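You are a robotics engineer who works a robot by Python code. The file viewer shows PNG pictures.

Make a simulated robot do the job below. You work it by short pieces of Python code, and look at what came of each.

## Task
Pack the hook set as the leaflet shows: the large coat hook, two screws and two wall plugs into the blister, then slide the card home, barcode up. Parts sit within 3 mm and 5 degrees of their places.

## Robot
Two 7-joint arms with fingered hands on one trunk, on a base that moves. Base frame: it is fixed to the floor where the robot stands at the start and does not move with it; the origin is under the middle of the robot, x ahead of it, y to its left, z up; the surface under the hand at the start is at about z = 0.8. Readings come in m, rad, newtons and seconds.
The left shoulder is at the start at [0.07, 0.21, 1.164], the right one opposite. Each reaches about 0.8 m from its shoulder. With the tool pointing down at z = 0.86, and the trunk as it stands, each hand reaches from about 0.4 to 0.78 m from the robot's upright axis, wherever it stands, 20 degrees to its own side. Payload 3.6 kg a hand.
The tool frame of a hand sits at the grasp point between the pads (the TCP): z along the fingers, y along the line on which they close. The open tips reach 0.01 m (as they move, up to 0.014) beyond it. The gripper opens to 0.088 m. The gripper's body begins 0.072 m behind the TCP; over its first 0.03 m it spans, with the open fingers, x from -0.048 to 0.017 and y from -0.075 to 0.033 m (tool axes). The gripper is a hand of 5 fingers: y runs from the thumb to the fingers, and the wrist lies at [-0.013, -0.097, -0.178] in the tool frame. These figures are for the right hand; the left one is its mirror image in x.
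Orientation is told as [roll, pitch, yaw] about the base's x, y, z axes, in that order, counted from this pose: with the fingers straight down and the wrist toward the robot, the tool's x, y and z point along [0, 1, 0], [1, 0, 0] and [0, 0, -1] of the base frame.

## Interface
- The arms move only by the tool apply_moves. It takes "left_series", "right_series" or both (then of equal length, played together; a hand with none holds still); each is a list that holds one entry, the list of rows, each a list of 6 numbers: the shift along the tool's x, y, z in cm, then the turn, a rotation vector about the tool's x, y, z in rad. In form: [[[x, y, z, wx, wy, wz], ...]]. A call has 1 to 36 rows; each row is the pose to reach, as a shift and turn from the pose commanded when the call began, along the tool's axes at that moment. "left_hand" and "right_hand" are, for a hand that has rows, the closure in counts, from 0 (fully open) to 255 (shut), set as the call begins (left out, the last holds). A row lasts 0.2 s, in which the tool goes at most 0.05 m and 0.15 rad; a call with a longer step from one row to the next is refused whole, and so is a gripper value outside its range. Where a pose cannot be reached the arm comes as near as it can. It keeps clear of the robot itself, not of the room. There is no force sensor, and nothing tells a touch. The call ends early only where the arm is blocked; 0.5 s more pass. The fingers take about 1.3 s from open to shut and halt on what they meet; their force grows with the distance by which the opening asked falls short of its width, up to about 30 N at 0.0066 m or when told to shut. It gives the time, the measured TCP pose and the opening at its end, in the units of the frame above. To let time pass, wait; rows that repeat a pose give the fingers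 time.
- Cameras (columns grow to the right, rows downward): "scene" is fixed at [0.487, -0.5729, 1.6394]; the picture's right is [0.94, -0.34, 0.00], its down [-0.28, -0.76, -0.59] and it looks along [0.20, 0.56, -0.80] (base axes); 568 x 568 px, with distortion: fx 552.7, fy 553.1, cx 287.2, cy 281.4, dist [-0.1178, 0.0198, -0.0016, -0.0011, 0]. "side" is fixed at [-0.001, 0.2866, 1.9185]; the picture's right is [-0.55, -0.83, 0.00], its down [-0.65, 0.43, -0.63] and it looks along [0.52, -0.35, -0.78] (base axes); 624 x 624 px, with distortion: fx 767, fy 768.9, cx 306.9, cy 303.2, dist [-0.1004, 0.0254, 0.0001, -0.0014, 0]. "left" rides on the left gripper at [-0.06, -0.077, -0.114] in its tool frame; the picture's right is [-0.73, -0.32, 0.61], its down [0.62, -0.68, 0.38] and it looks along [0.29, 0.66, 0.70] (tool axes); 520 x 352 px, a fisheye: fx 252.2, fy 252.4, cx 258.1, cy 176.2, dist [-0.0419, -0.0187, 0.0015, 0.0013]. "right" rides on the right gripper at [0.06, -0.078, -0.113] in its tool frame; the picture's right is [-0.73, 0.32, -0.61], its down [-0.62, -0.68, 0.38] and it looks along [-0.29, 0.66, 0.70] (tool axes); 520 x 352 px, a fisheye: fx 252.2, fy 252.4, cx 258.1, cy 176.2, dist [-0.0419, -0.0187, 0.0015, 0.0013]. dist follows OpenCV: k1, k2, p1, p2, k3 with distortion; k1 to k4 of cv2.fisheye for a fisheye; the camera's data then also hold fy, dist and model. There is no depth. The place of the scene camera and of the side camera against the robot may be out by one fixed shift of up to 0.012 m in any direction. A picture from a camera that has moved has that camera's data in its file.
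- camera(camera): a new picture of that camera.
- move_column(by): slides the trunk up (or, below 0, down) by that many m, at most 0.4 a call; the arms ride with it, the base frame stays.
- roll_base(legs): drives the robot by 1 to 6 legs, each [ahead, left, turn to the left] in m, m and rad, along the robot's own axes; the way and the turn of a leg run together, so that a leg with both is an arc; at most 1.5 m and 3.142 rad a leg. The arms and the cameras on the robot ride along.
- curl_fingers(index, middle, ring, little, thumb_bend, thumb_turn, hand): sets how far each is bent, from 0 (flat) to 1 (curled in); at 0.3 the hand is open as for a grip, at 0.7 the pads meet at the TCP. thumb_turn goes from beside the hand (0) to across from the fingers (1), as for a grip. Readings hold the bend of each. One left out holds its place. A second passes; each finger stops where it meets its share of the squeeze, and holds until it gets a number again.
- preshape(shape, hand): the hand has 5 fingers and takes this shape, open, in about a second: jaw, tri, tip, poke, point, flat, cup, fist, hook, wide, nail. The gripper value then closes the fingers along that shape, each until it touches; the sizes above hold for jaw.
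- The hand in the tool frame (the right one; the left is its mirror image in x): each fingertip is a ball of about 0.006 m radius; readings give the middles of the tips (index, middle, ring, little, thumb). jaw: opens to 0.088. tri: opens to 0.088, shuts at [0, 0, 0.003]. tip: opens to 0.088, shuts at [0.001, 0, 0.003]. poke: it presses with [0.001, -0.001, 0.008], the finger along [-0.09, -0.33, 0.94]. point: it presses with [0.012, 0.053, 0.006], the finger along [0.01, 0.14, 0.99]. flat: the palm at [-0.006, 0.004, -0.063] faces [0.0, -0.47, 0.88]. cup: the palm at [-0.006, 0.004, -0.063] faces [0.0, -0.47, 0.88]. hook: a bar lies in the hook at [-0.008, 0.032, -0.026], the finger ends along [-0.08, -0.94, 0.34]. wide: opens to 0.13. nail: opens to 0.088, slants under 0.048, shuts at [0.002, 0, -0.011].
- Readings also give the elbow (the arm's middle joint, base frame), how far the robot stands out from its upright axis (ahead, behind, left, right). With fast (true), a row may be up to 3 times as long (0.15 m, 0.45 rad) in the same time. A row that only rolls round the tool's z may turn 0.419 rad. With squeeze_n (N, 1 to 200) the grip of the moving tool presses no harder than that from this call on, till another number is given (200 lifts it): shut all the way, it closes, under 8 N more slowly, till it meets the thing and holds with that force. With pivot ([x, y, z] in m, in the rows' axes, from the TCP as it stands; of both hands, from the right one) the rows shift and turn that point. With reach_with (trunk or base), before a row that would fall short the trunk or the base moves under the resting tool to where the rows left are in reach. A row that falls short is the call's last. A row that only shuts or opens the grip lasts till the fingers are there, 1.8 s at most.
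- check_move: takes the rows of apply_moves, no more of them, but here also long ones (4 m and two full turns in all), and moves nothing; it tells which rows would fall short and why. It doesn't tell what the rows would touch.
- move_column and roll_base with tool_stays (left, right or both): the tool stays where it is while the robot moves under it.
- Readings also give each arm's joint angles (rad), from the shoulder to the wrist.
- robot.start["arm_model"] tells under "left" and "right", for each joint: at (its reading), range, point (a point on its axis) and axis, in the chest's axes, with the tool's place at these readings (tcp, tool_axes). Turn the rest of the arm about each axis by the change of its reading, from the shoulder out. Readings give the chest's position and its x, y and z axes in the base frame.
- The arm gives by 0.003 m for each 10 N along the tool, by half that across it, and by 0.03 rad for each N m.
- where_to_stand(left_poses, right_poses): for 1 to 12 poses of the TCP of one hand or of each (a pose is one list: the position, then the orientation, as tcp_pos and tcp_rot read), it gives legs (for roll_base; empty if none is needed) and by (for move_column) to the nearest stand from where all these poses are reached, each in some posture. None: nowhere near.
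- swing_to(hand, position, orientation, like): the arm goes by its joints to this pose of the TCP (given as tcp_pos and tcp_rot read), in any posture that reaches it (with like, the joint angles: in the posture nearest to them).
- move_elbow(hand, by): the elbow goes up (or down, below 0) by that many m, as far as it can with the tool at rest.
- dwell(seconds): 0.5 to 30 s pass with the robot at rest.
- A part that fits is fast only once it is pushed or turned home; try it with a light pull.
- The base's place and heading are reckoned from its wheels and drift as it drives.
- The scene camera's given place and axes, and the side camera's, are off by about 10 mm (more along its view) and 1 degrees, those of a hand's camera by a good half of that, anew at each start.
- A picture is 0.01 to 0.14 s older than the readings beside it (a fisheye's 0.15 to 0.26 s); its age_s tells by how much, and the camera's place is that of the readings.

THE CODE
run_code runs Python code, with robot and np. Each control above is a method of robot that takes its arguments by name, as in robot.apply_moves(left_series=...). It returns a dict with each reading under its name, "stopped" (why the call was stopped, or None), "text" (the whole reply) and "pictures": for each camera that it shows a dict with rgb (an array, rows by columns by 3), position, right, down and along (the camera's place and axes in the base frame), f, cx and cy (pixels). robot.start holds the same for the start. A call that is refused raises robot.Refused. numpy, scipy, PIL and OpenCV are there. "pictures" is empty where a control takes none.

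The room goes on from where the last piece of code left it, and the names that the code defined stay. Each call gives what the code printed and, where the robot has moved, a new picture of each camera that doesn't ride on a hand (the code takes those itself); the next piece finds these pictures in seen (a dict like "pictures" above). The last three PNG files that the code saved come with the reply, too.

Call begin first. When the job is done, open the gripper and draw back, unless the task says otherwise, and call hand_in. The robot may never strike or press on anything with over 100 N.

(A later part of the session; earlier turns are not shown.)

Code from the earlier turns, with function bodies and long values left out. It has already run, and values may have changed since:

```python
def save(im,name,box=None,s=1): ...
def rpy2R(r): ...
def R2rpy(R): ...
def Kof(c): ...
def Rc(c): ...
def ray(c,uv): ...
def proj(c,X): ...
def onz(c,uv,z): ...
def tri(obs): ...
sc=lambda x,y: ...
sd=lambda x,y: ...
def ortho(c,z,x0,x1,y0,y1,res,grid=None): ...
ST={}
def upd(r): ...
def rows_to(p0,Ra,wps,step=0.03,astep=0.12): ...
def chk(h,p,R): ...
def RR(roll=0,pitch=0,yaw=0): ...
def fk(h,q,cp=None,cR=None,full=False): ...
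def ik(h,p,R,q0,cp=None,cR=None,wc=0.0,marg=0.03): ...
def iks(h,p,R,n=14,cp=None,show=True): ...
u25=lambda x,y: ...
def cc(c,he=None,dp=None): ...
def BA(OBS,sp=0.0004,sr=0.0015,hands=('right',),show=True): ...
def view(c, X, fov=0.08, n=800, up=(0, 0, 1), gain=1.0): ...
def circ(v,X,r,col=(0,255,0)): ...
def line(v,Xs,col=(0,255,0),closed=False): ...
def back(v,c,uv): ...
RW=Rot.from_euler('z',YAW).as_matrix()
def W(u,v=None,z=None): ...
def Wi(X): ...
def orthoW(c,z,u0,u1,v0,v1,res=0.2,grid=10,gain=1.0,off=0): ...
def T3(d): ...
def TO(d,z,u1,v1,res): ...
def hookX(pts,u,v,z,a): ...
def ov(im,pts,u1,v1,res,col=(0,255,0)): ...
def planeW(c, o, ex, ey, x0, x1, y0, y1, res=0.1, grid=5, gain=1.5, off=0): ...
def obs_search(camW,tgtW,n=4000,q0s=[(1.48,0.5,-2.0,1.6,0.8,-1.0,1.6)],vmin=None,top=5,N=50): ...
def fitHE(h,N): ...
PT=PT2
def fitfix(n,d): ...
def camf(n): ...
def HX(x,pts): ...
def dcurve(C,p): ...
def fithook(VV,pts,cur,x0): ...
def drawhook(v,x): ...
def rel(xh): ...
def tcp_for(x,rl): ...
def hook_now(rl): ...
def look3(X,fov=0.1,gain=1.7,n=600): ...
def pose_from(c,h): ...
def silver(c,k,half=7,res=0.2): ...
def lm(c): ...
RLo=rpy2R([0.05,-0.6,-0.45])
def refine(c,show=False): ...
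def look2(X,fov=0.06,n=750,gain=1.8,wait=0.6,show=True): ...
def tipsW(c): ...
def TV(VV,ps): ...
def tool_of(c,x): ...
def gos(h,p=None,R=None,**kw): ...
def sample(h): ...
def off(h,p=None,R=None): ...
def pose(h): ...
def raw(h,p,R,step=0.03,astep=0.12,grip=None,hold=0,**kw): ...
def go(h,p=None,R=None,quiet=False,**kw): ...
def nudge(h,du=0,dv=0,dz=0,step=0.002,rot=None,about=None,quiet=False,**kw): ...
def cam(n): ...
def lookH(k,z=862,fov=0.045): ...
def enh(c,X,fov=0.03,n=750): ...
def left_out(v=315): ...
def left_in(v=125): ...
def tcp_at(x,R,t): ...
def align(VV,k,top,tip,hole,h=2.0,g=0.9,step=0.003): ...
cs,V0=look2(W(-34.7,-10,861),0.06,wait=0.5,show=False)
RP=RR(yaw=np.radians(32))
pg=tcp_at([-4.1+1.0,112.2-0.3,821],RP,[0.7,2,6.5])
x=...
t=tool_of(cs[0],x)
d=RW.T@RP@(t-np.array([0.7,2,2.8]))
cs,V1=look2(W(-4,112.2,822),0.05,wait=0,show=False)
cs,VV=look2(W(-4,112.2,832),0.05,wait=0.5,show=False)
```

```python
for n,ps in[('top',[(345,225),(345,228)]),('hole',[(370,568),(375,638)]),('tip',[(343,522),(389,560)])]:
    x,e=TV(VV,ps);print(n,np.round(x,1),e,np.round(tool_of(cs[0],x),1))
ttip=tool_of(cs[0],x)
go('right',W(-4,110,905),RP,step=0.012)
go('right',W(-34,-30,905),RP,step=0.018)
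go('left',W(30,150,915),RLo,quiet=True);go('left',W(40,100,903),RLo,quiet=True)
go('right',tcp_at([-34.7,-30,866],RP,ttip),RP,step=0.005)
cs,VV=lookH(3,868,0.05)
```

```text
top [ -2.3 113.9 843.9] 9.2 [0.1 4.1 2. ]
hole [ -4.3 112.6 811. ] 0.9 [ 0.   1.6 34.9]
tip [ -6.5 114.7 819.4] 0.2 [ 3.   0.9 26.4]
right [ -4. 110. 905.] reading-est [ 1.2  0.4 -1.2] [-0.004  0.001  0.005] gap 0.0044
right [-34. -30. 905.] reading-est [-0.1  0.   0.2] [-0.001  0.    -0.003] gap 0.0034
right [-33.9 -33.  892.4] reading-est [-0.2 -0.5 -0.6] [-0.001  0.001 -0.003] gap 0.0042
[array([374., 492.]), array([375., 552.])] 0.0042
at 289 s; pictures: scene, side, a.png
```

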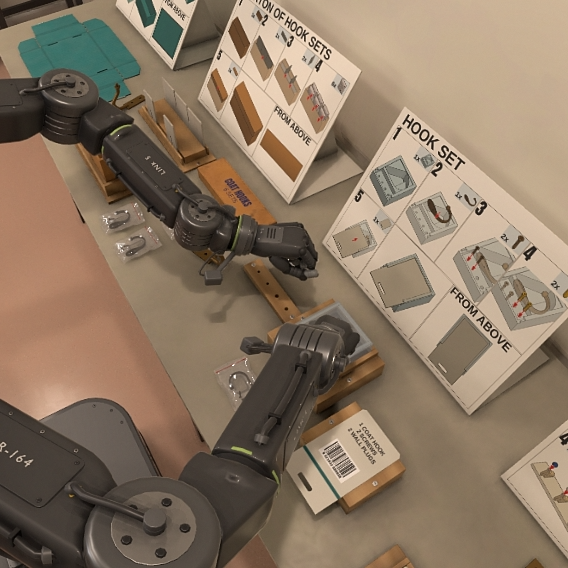

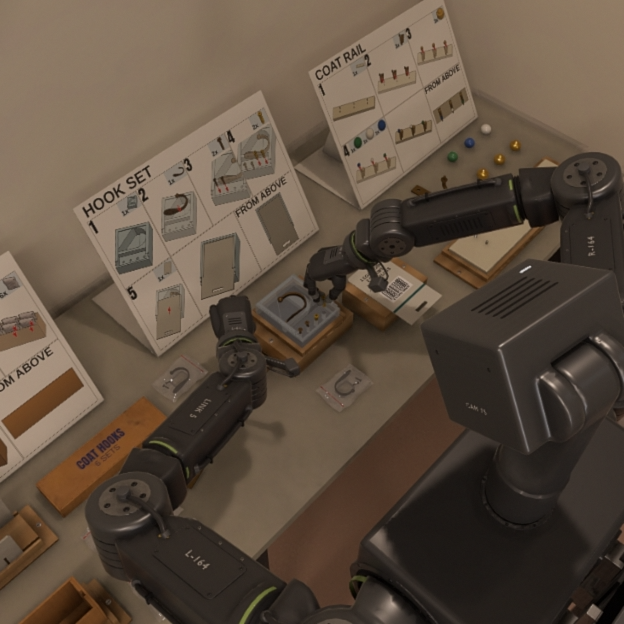

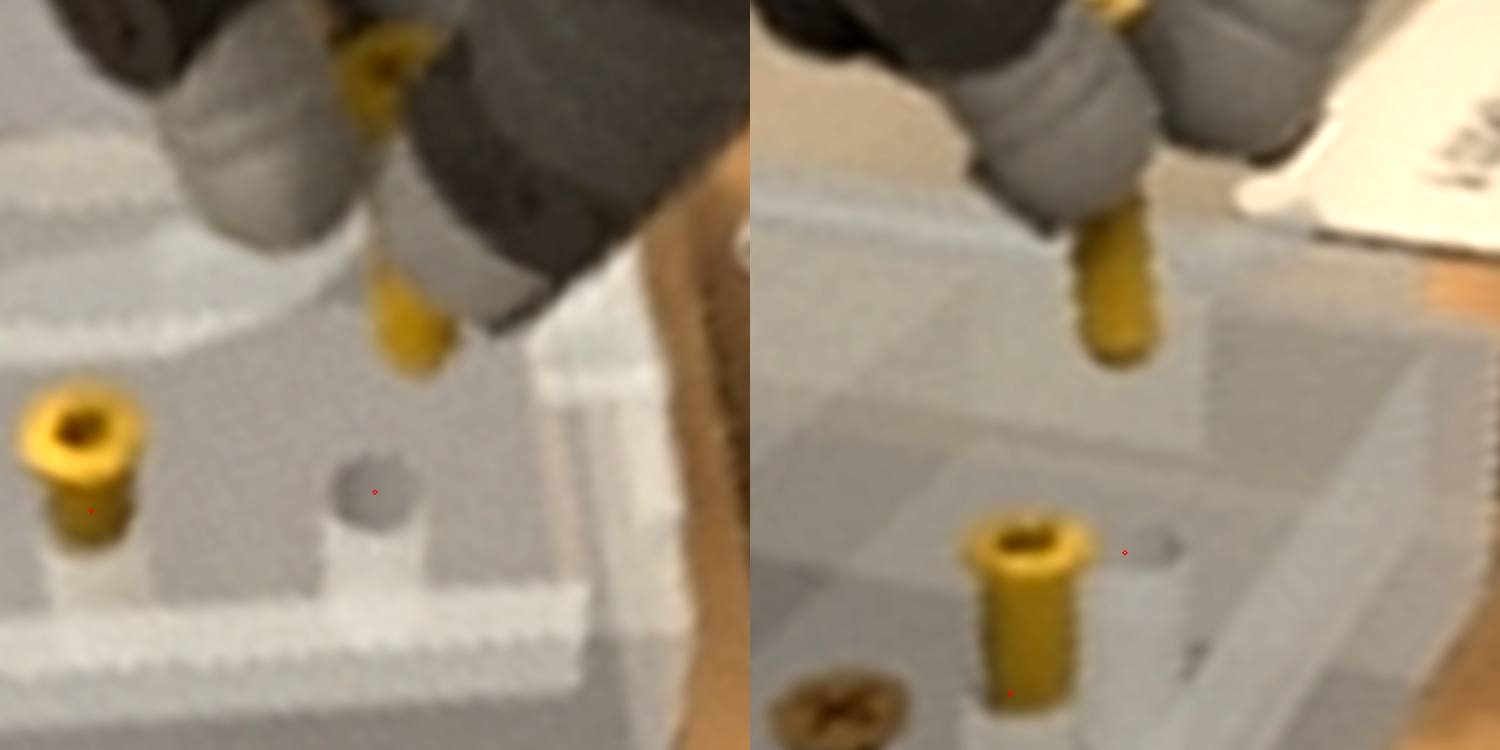

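```python
align(VV,3,[(388,65),(340,-15)],[(418,352),(370,352)],[(376,491),(387,547)],h=2.5)
cs,VV=lookH(3,864,0.045)
```

```text
top [-31.2431 -30.9855 893.7049] 2.7 tip [-32.4505 -33.0124 867.5075] 2.7 axis [-0.0459 -0.0771 -0.996 ] d [ -2.2495   3.0124 -10.4075]
right [-37.1 -31.9 892.2] reading-est [ 0.5 -1.5 -0.3] gap 0.0042
right [-37.  -31.9 881.9] reading-est [ 1.6 -0.3  1.4] gap 0.0042
[array([375., 475.]), array([375., 513.])] 0.0042
at 291 s; pictures: scene, side, a.png
```

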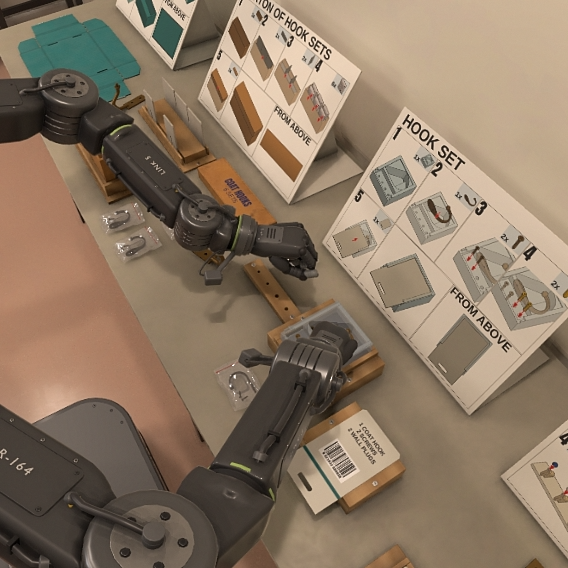

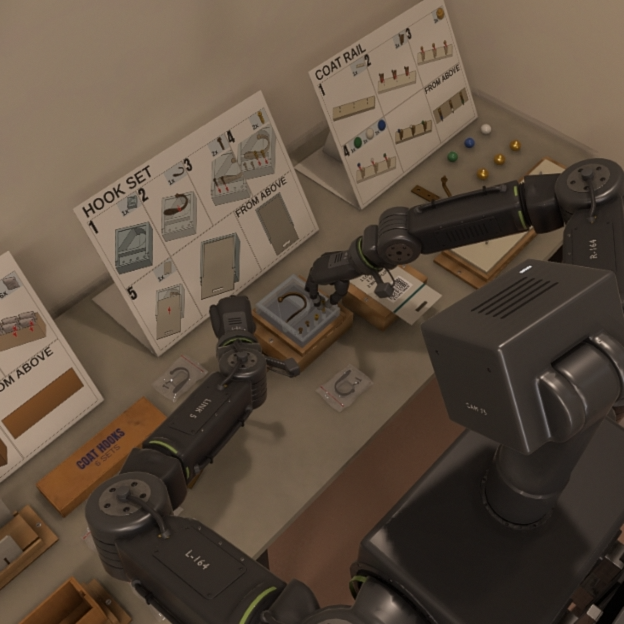

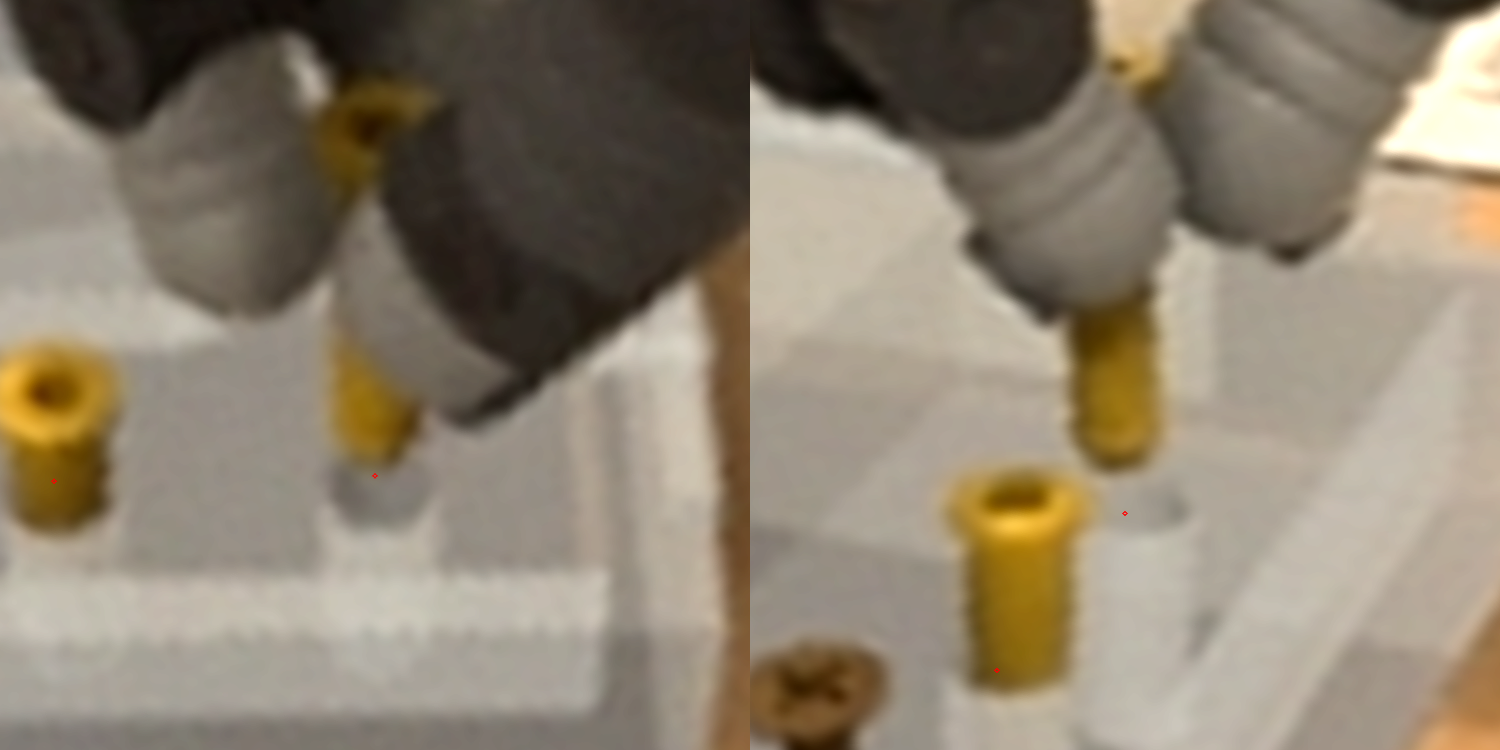

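```python
nudge('right',-0.9,-0.2,-1)
cs,V1=look2(W(-34.7,-30,863),0.045,wait=0.5,show=False)
save(np.hstack([v['rgb'][50:650] for v in V1]),'a.png')
```

```text
right [-38.  -32.2 881. ] reading-est [-0.6 -1.   1.3] gap 0.004
at 293 s; pictures: scene, side, a.png
```

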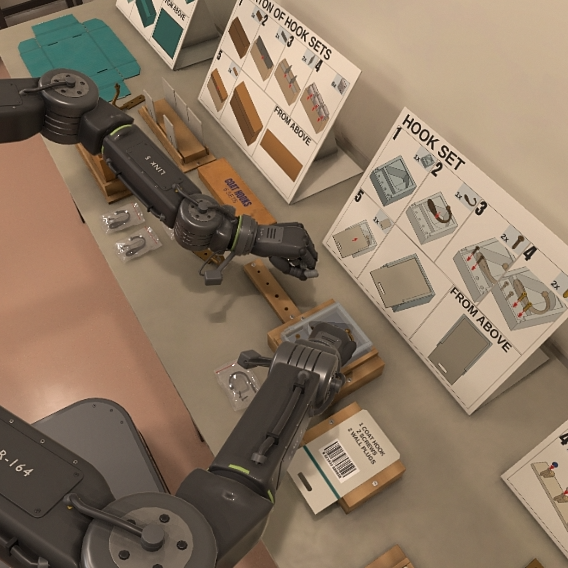

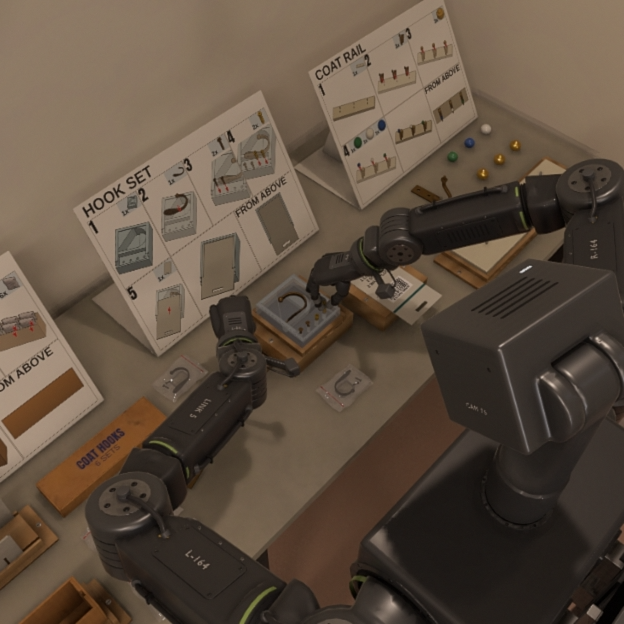

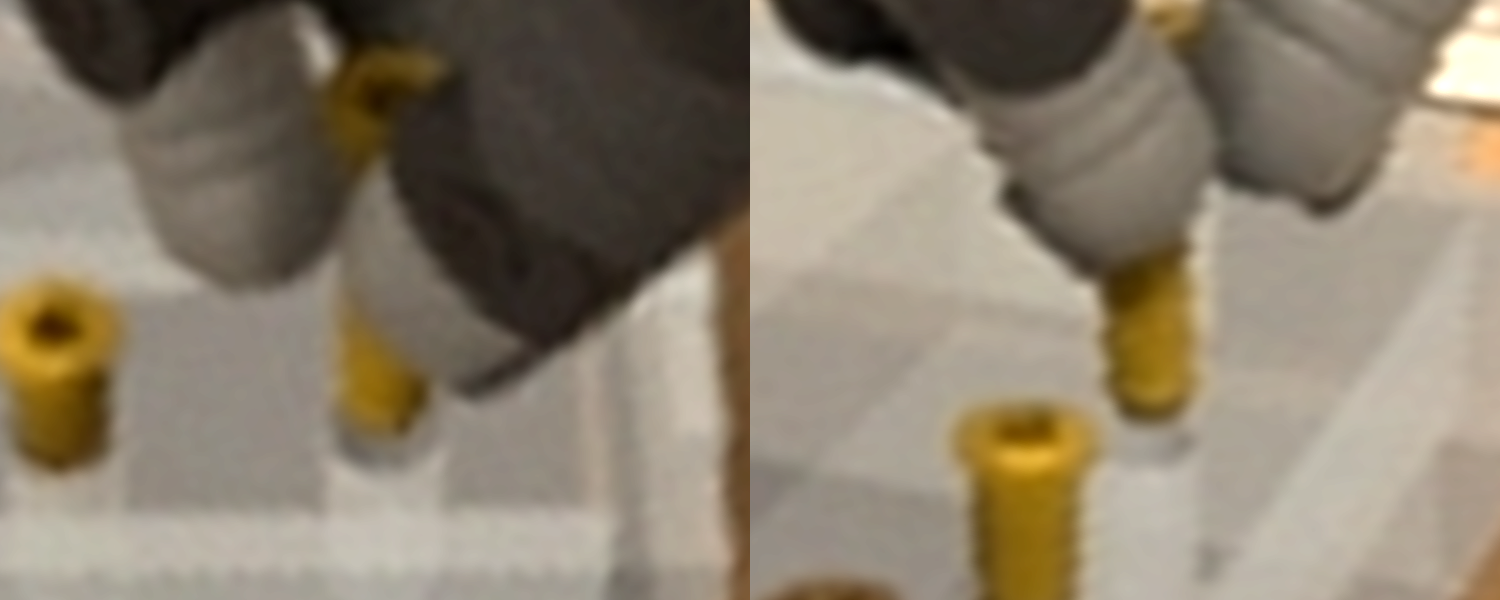

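```python
nudge('right',0.5,0,-3.5,step=0.001)
cs,V1=look2(W(-34.7,-30,863),0.045,wait=0.5,show=False)
nudge('right',0.2,0,-3,step=0.001)
cs,VV=look2(W(-34.7,-30,863),0.045,wait=0.5,show=False)
save(np.vstack([np.hstack([v['rgb'][50:650] for v in V1]),np.hstack([v['rgb'][50:650] for v in VV])]),'a.png')
```

```text
right [-37.5 -32.2 877.5] reading-est [-1.   0.1 -0.3] gap 0.004
right [-37.3 -32.2 874.5] reading-est [-0.3  0.1 -0.4] gap 0.004
at 296 s; pictures: scene, side, a.png
```

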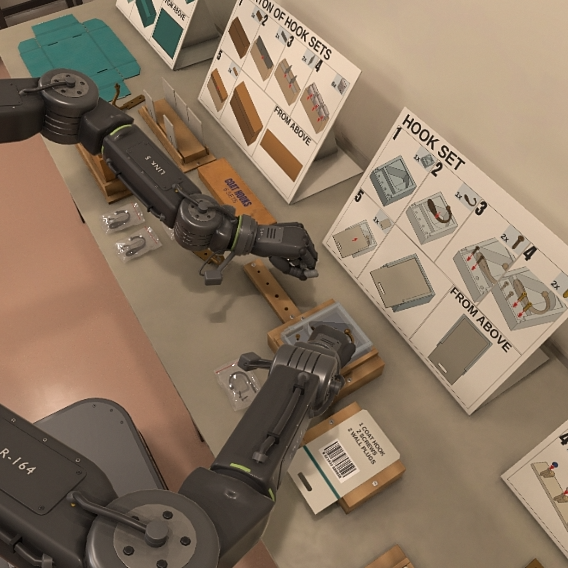

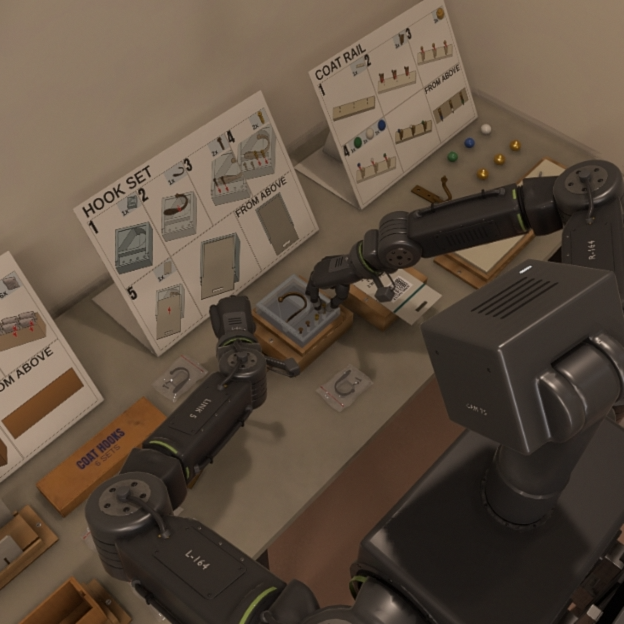

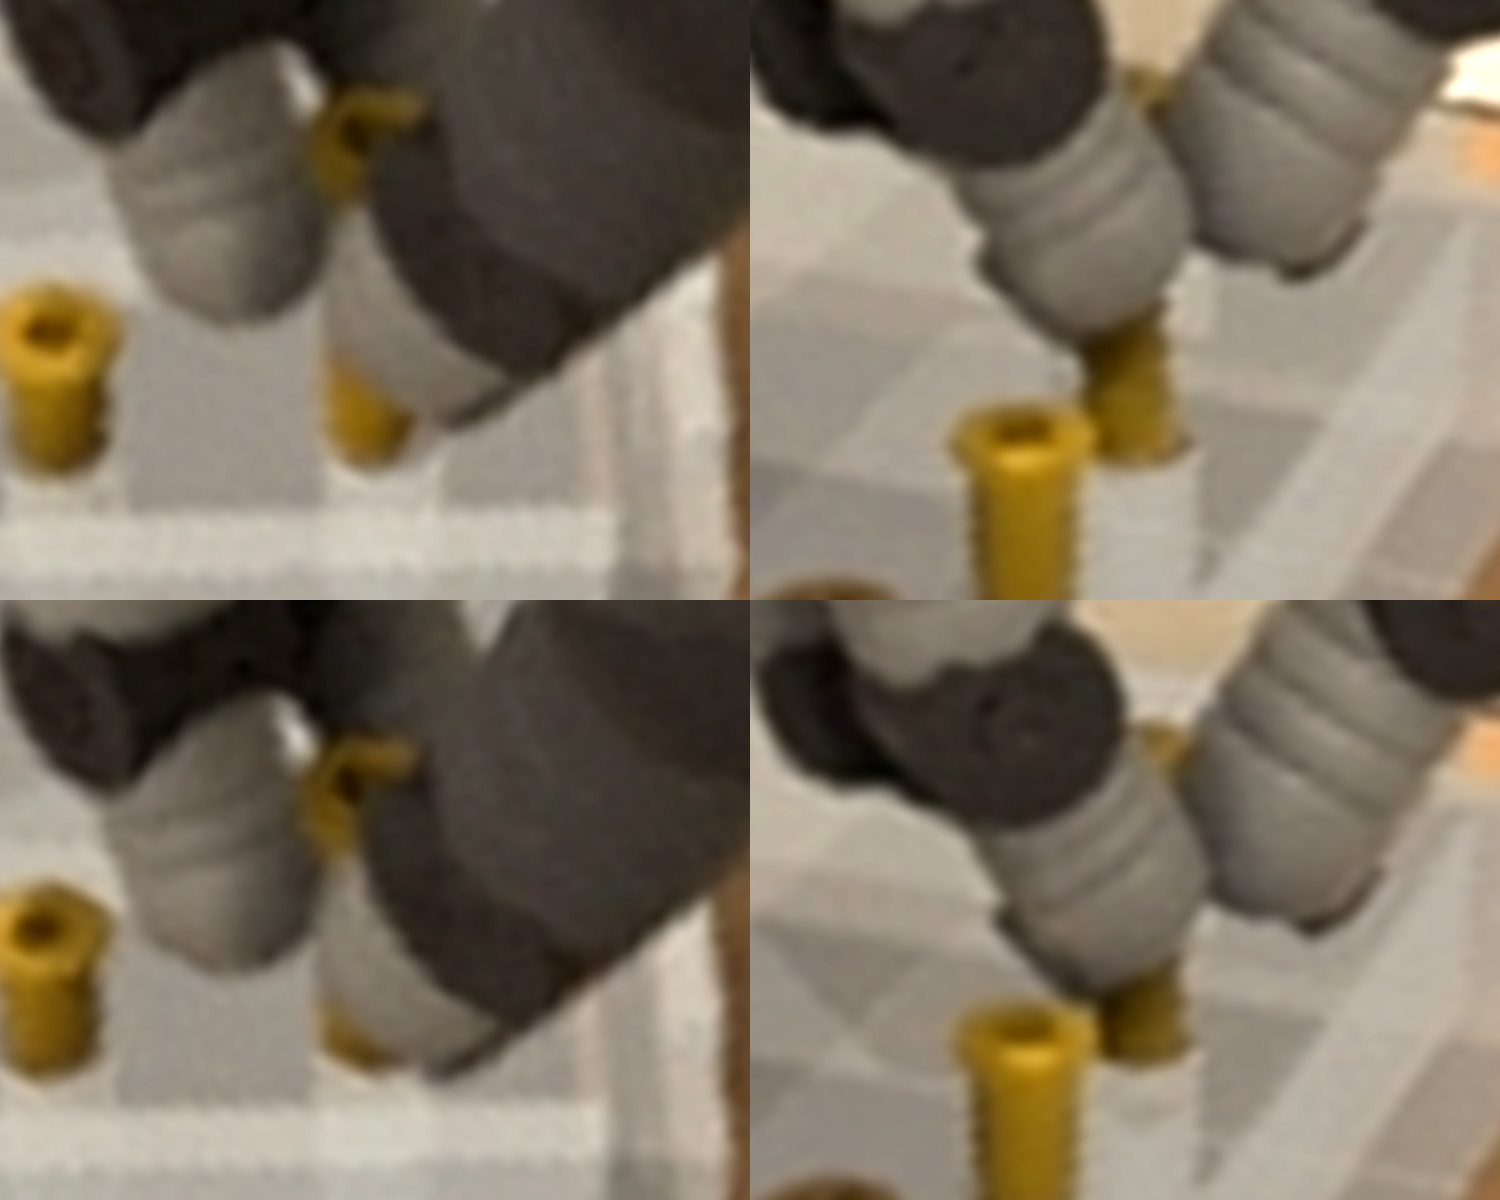

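```python
nudge('right',0.2,-0.7,-0.8,step=0.001)
go('right',grip=231,hold=4)
cs,V1=look2(W(-34.7,-30,863),0.05,wait=0.5,show=False)
save(np.hstack([v['rgb'][50:650] for v in V1]),'a.png');print(ST['right_fingertips'])
```

```text
right [-37.2 -32.8 873.7] reading-est [-1.   0.3 -0.6] gap 0.004
right [-37.2 -32.8 873.7] reading-est [-0.4  0.7 -0. ] [-0.002  0.002 -0.003] gap 0.0064
[[0.0074, 0.01, 0.0028], [-0.0071, 0.0088, 0.0025], [-0.0212, -0.0065, -0.0466], [-0.0296, -0.0073, -0.052], [0.0007, -0.009, 0.0019]]
at 299 s; pictures: scene, side, a.png
```

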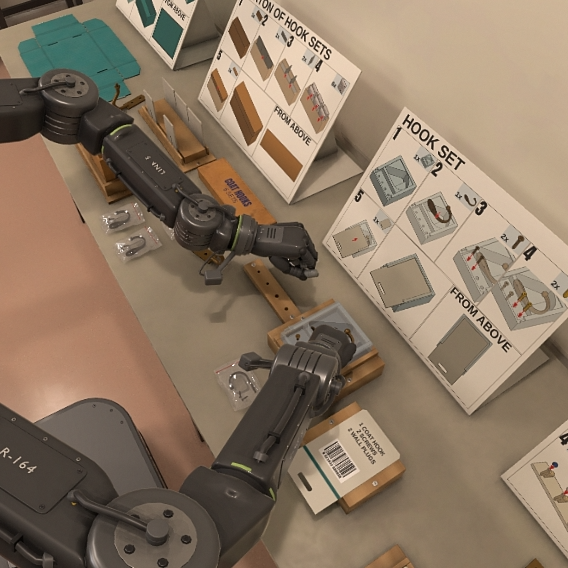

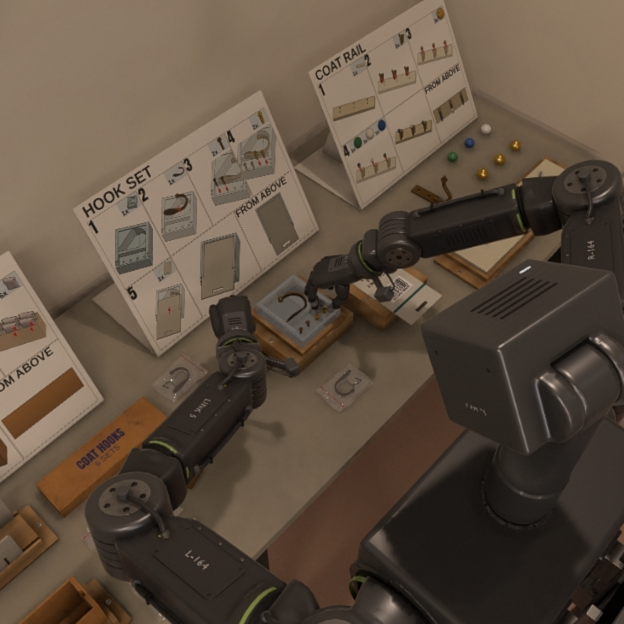

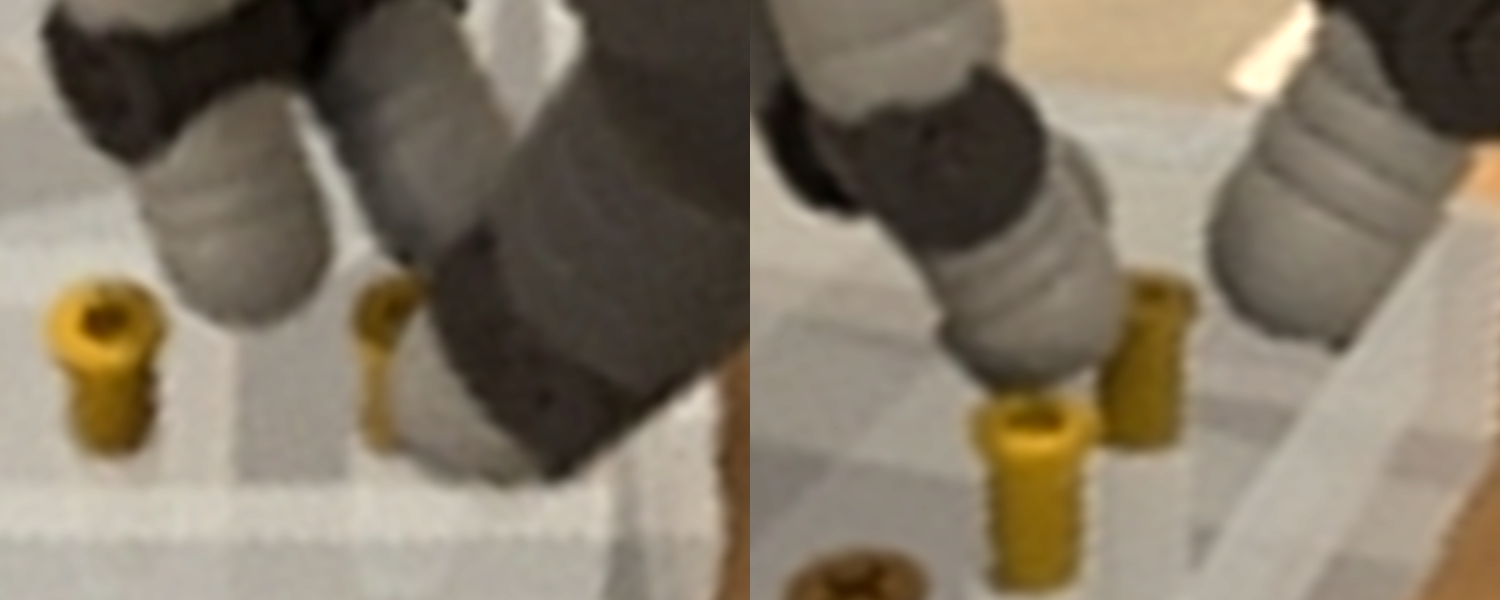

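```python
nudge('right',0,0,10,step=0.003);nudge('right',0,0,20,step=0.008)
go('right',W(10,-20,895),RR(yaw=0.5),grip=150)
cs,V1=look2(W(-34.7,0,860),0.09,n=900,wait=0.8)
go('right',W(52,-55,897),RR(yaw=0.15,pitch=0.1))
upd(robot.dwell(seconds=0.8));ctop=refine(cam('right'),True);print(Wi(cc(ctop)['position']))
save(np.hstack([v['rgb'] for v in V1]),'a.png')
save(orthoW(ctop,865,-60,62,-55,55,0.12,10,2.0,20),'b.png')
```

```text
right [-37.3 -32.8 883.6] reading-est [-1.3 -0.2 -0.8] gap 0.0069
right [-37.3 -32.8 903.6] reading-est [-1.3  0.7 -0.7] gap 0.008
right [ 10. -20. 895.] reading-est [-1.  -0.5 -0.7] [-0.002 -0.003  0.002] gap 0.0352
right {'B': array([1.1, 0.8]), 'C': array([1.2, 0.7]), 'D': array([ 1. , -0.8])}
left {'B': array([ 1.5, -1. ]), 'C': array([ 1.2, -1.3])}
right [ 52. -55. 897.] reading-est [ 0.4 -1.6 -0.7] [ 0.003 -0.002  0.004] gap 0.0352
right {'B': array([-0.8, -0.3]), 'C': array([-0.8, -0.4]), 'D': array([-0.7, -1. ])}
[ -30.2712    1.3135 1018.9769]
at 306 s; pictures: scene, side, a.png, b.png
```

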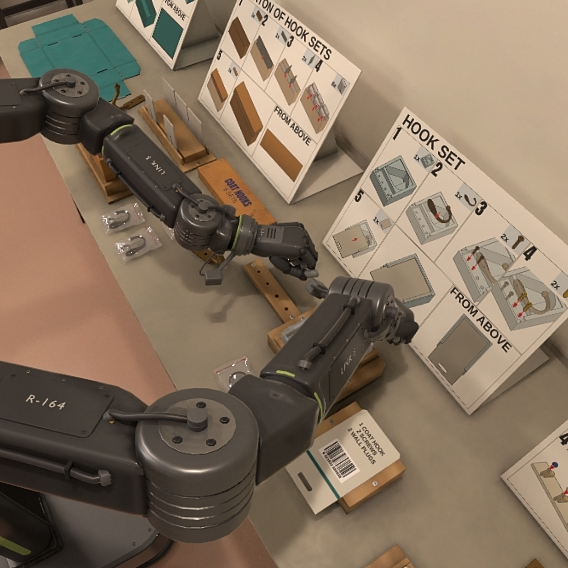

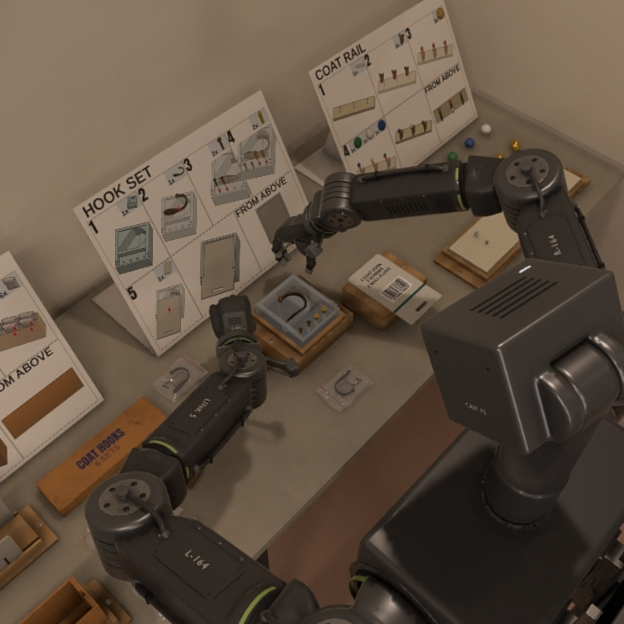

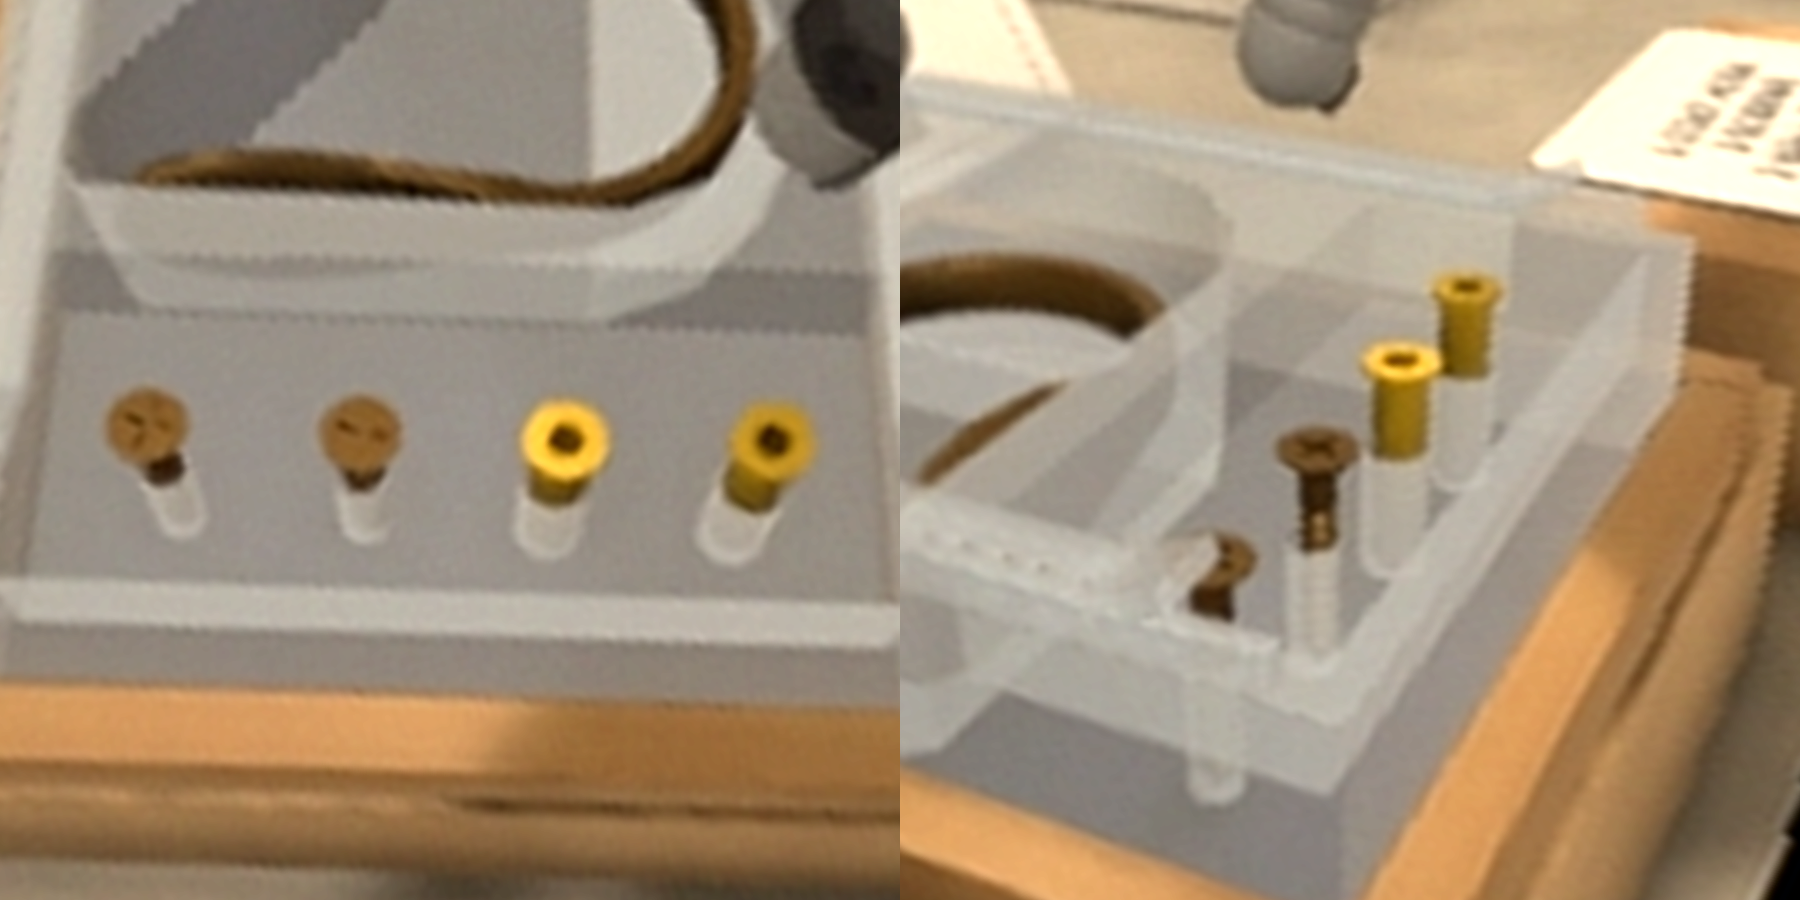

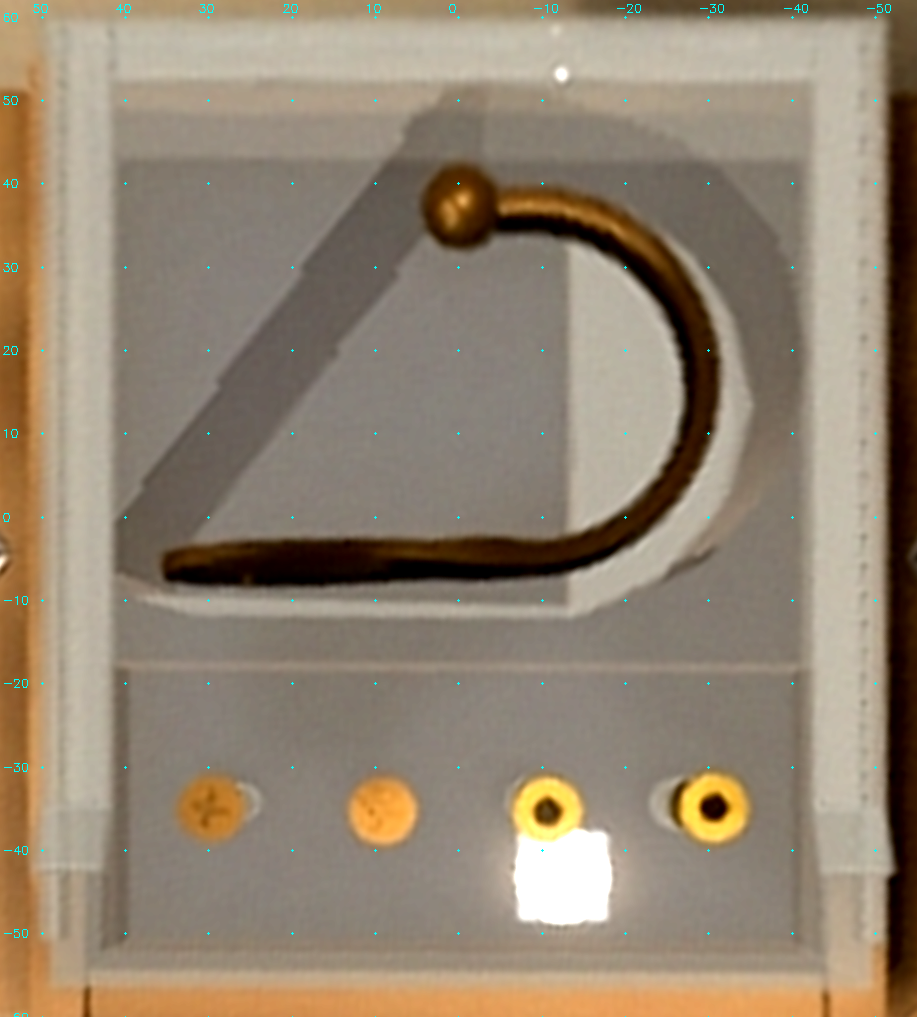

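```python
go('right',W(0,-120,925),RR(),step=0.025)
go('right',W(20,-235,900),RR(pitch=0.1))
upd(robot.dwell(seconds=0.7));k1=refine(cam('right'),True)
go('right',W(-70,-225,885),RR(yaw=0.3))
upd(robot.dwell(seconds=0.7));k2=refine(cam('right'),True)
go('right',W(-120,-190,885),RR(pitch=-0.4))
upd(robot.dwell(seconds=0.7));k3=refine(cam('right'),True)
for n,k in zip('abc',(k1,k2,k3)):save(k,n+'.png',None,2.5)
print(k1['id'],k2['id'],k3['id'],ST['right_joint angles'])
```

```text
right [   0. -120.  925.] reading-est [ 0.5  1.6 -0.5] [-0.    -0.    -0.001] gap 0.0353
right [  20. -235.  900.] reading-est [-1.1  2.4 -2.8] [0.001 0.001 0.002] gap 0.0353
right {'D': array([-0.6, -0.2]), 'E': array([-0.6,  0.5])}
right [ -70. -225.  885.] reading-est [0.9 1.  0. ] [-0.002 -0.001 -0.006] gap 0.0353
right {'E': array([1. , 2.2])}
right [-120. -190.  885.] reading-est [-0.1 -0.1 -1.3] [-0.002  0.    -0.002] gap 0.0353
no landmarks right
172 173 174 [1.688, 1.705, -2.299, 2.019, -0.248, -0.337, 1.702]
at 314 s; pictures: scene, side, a.png, b.png, c.png
```

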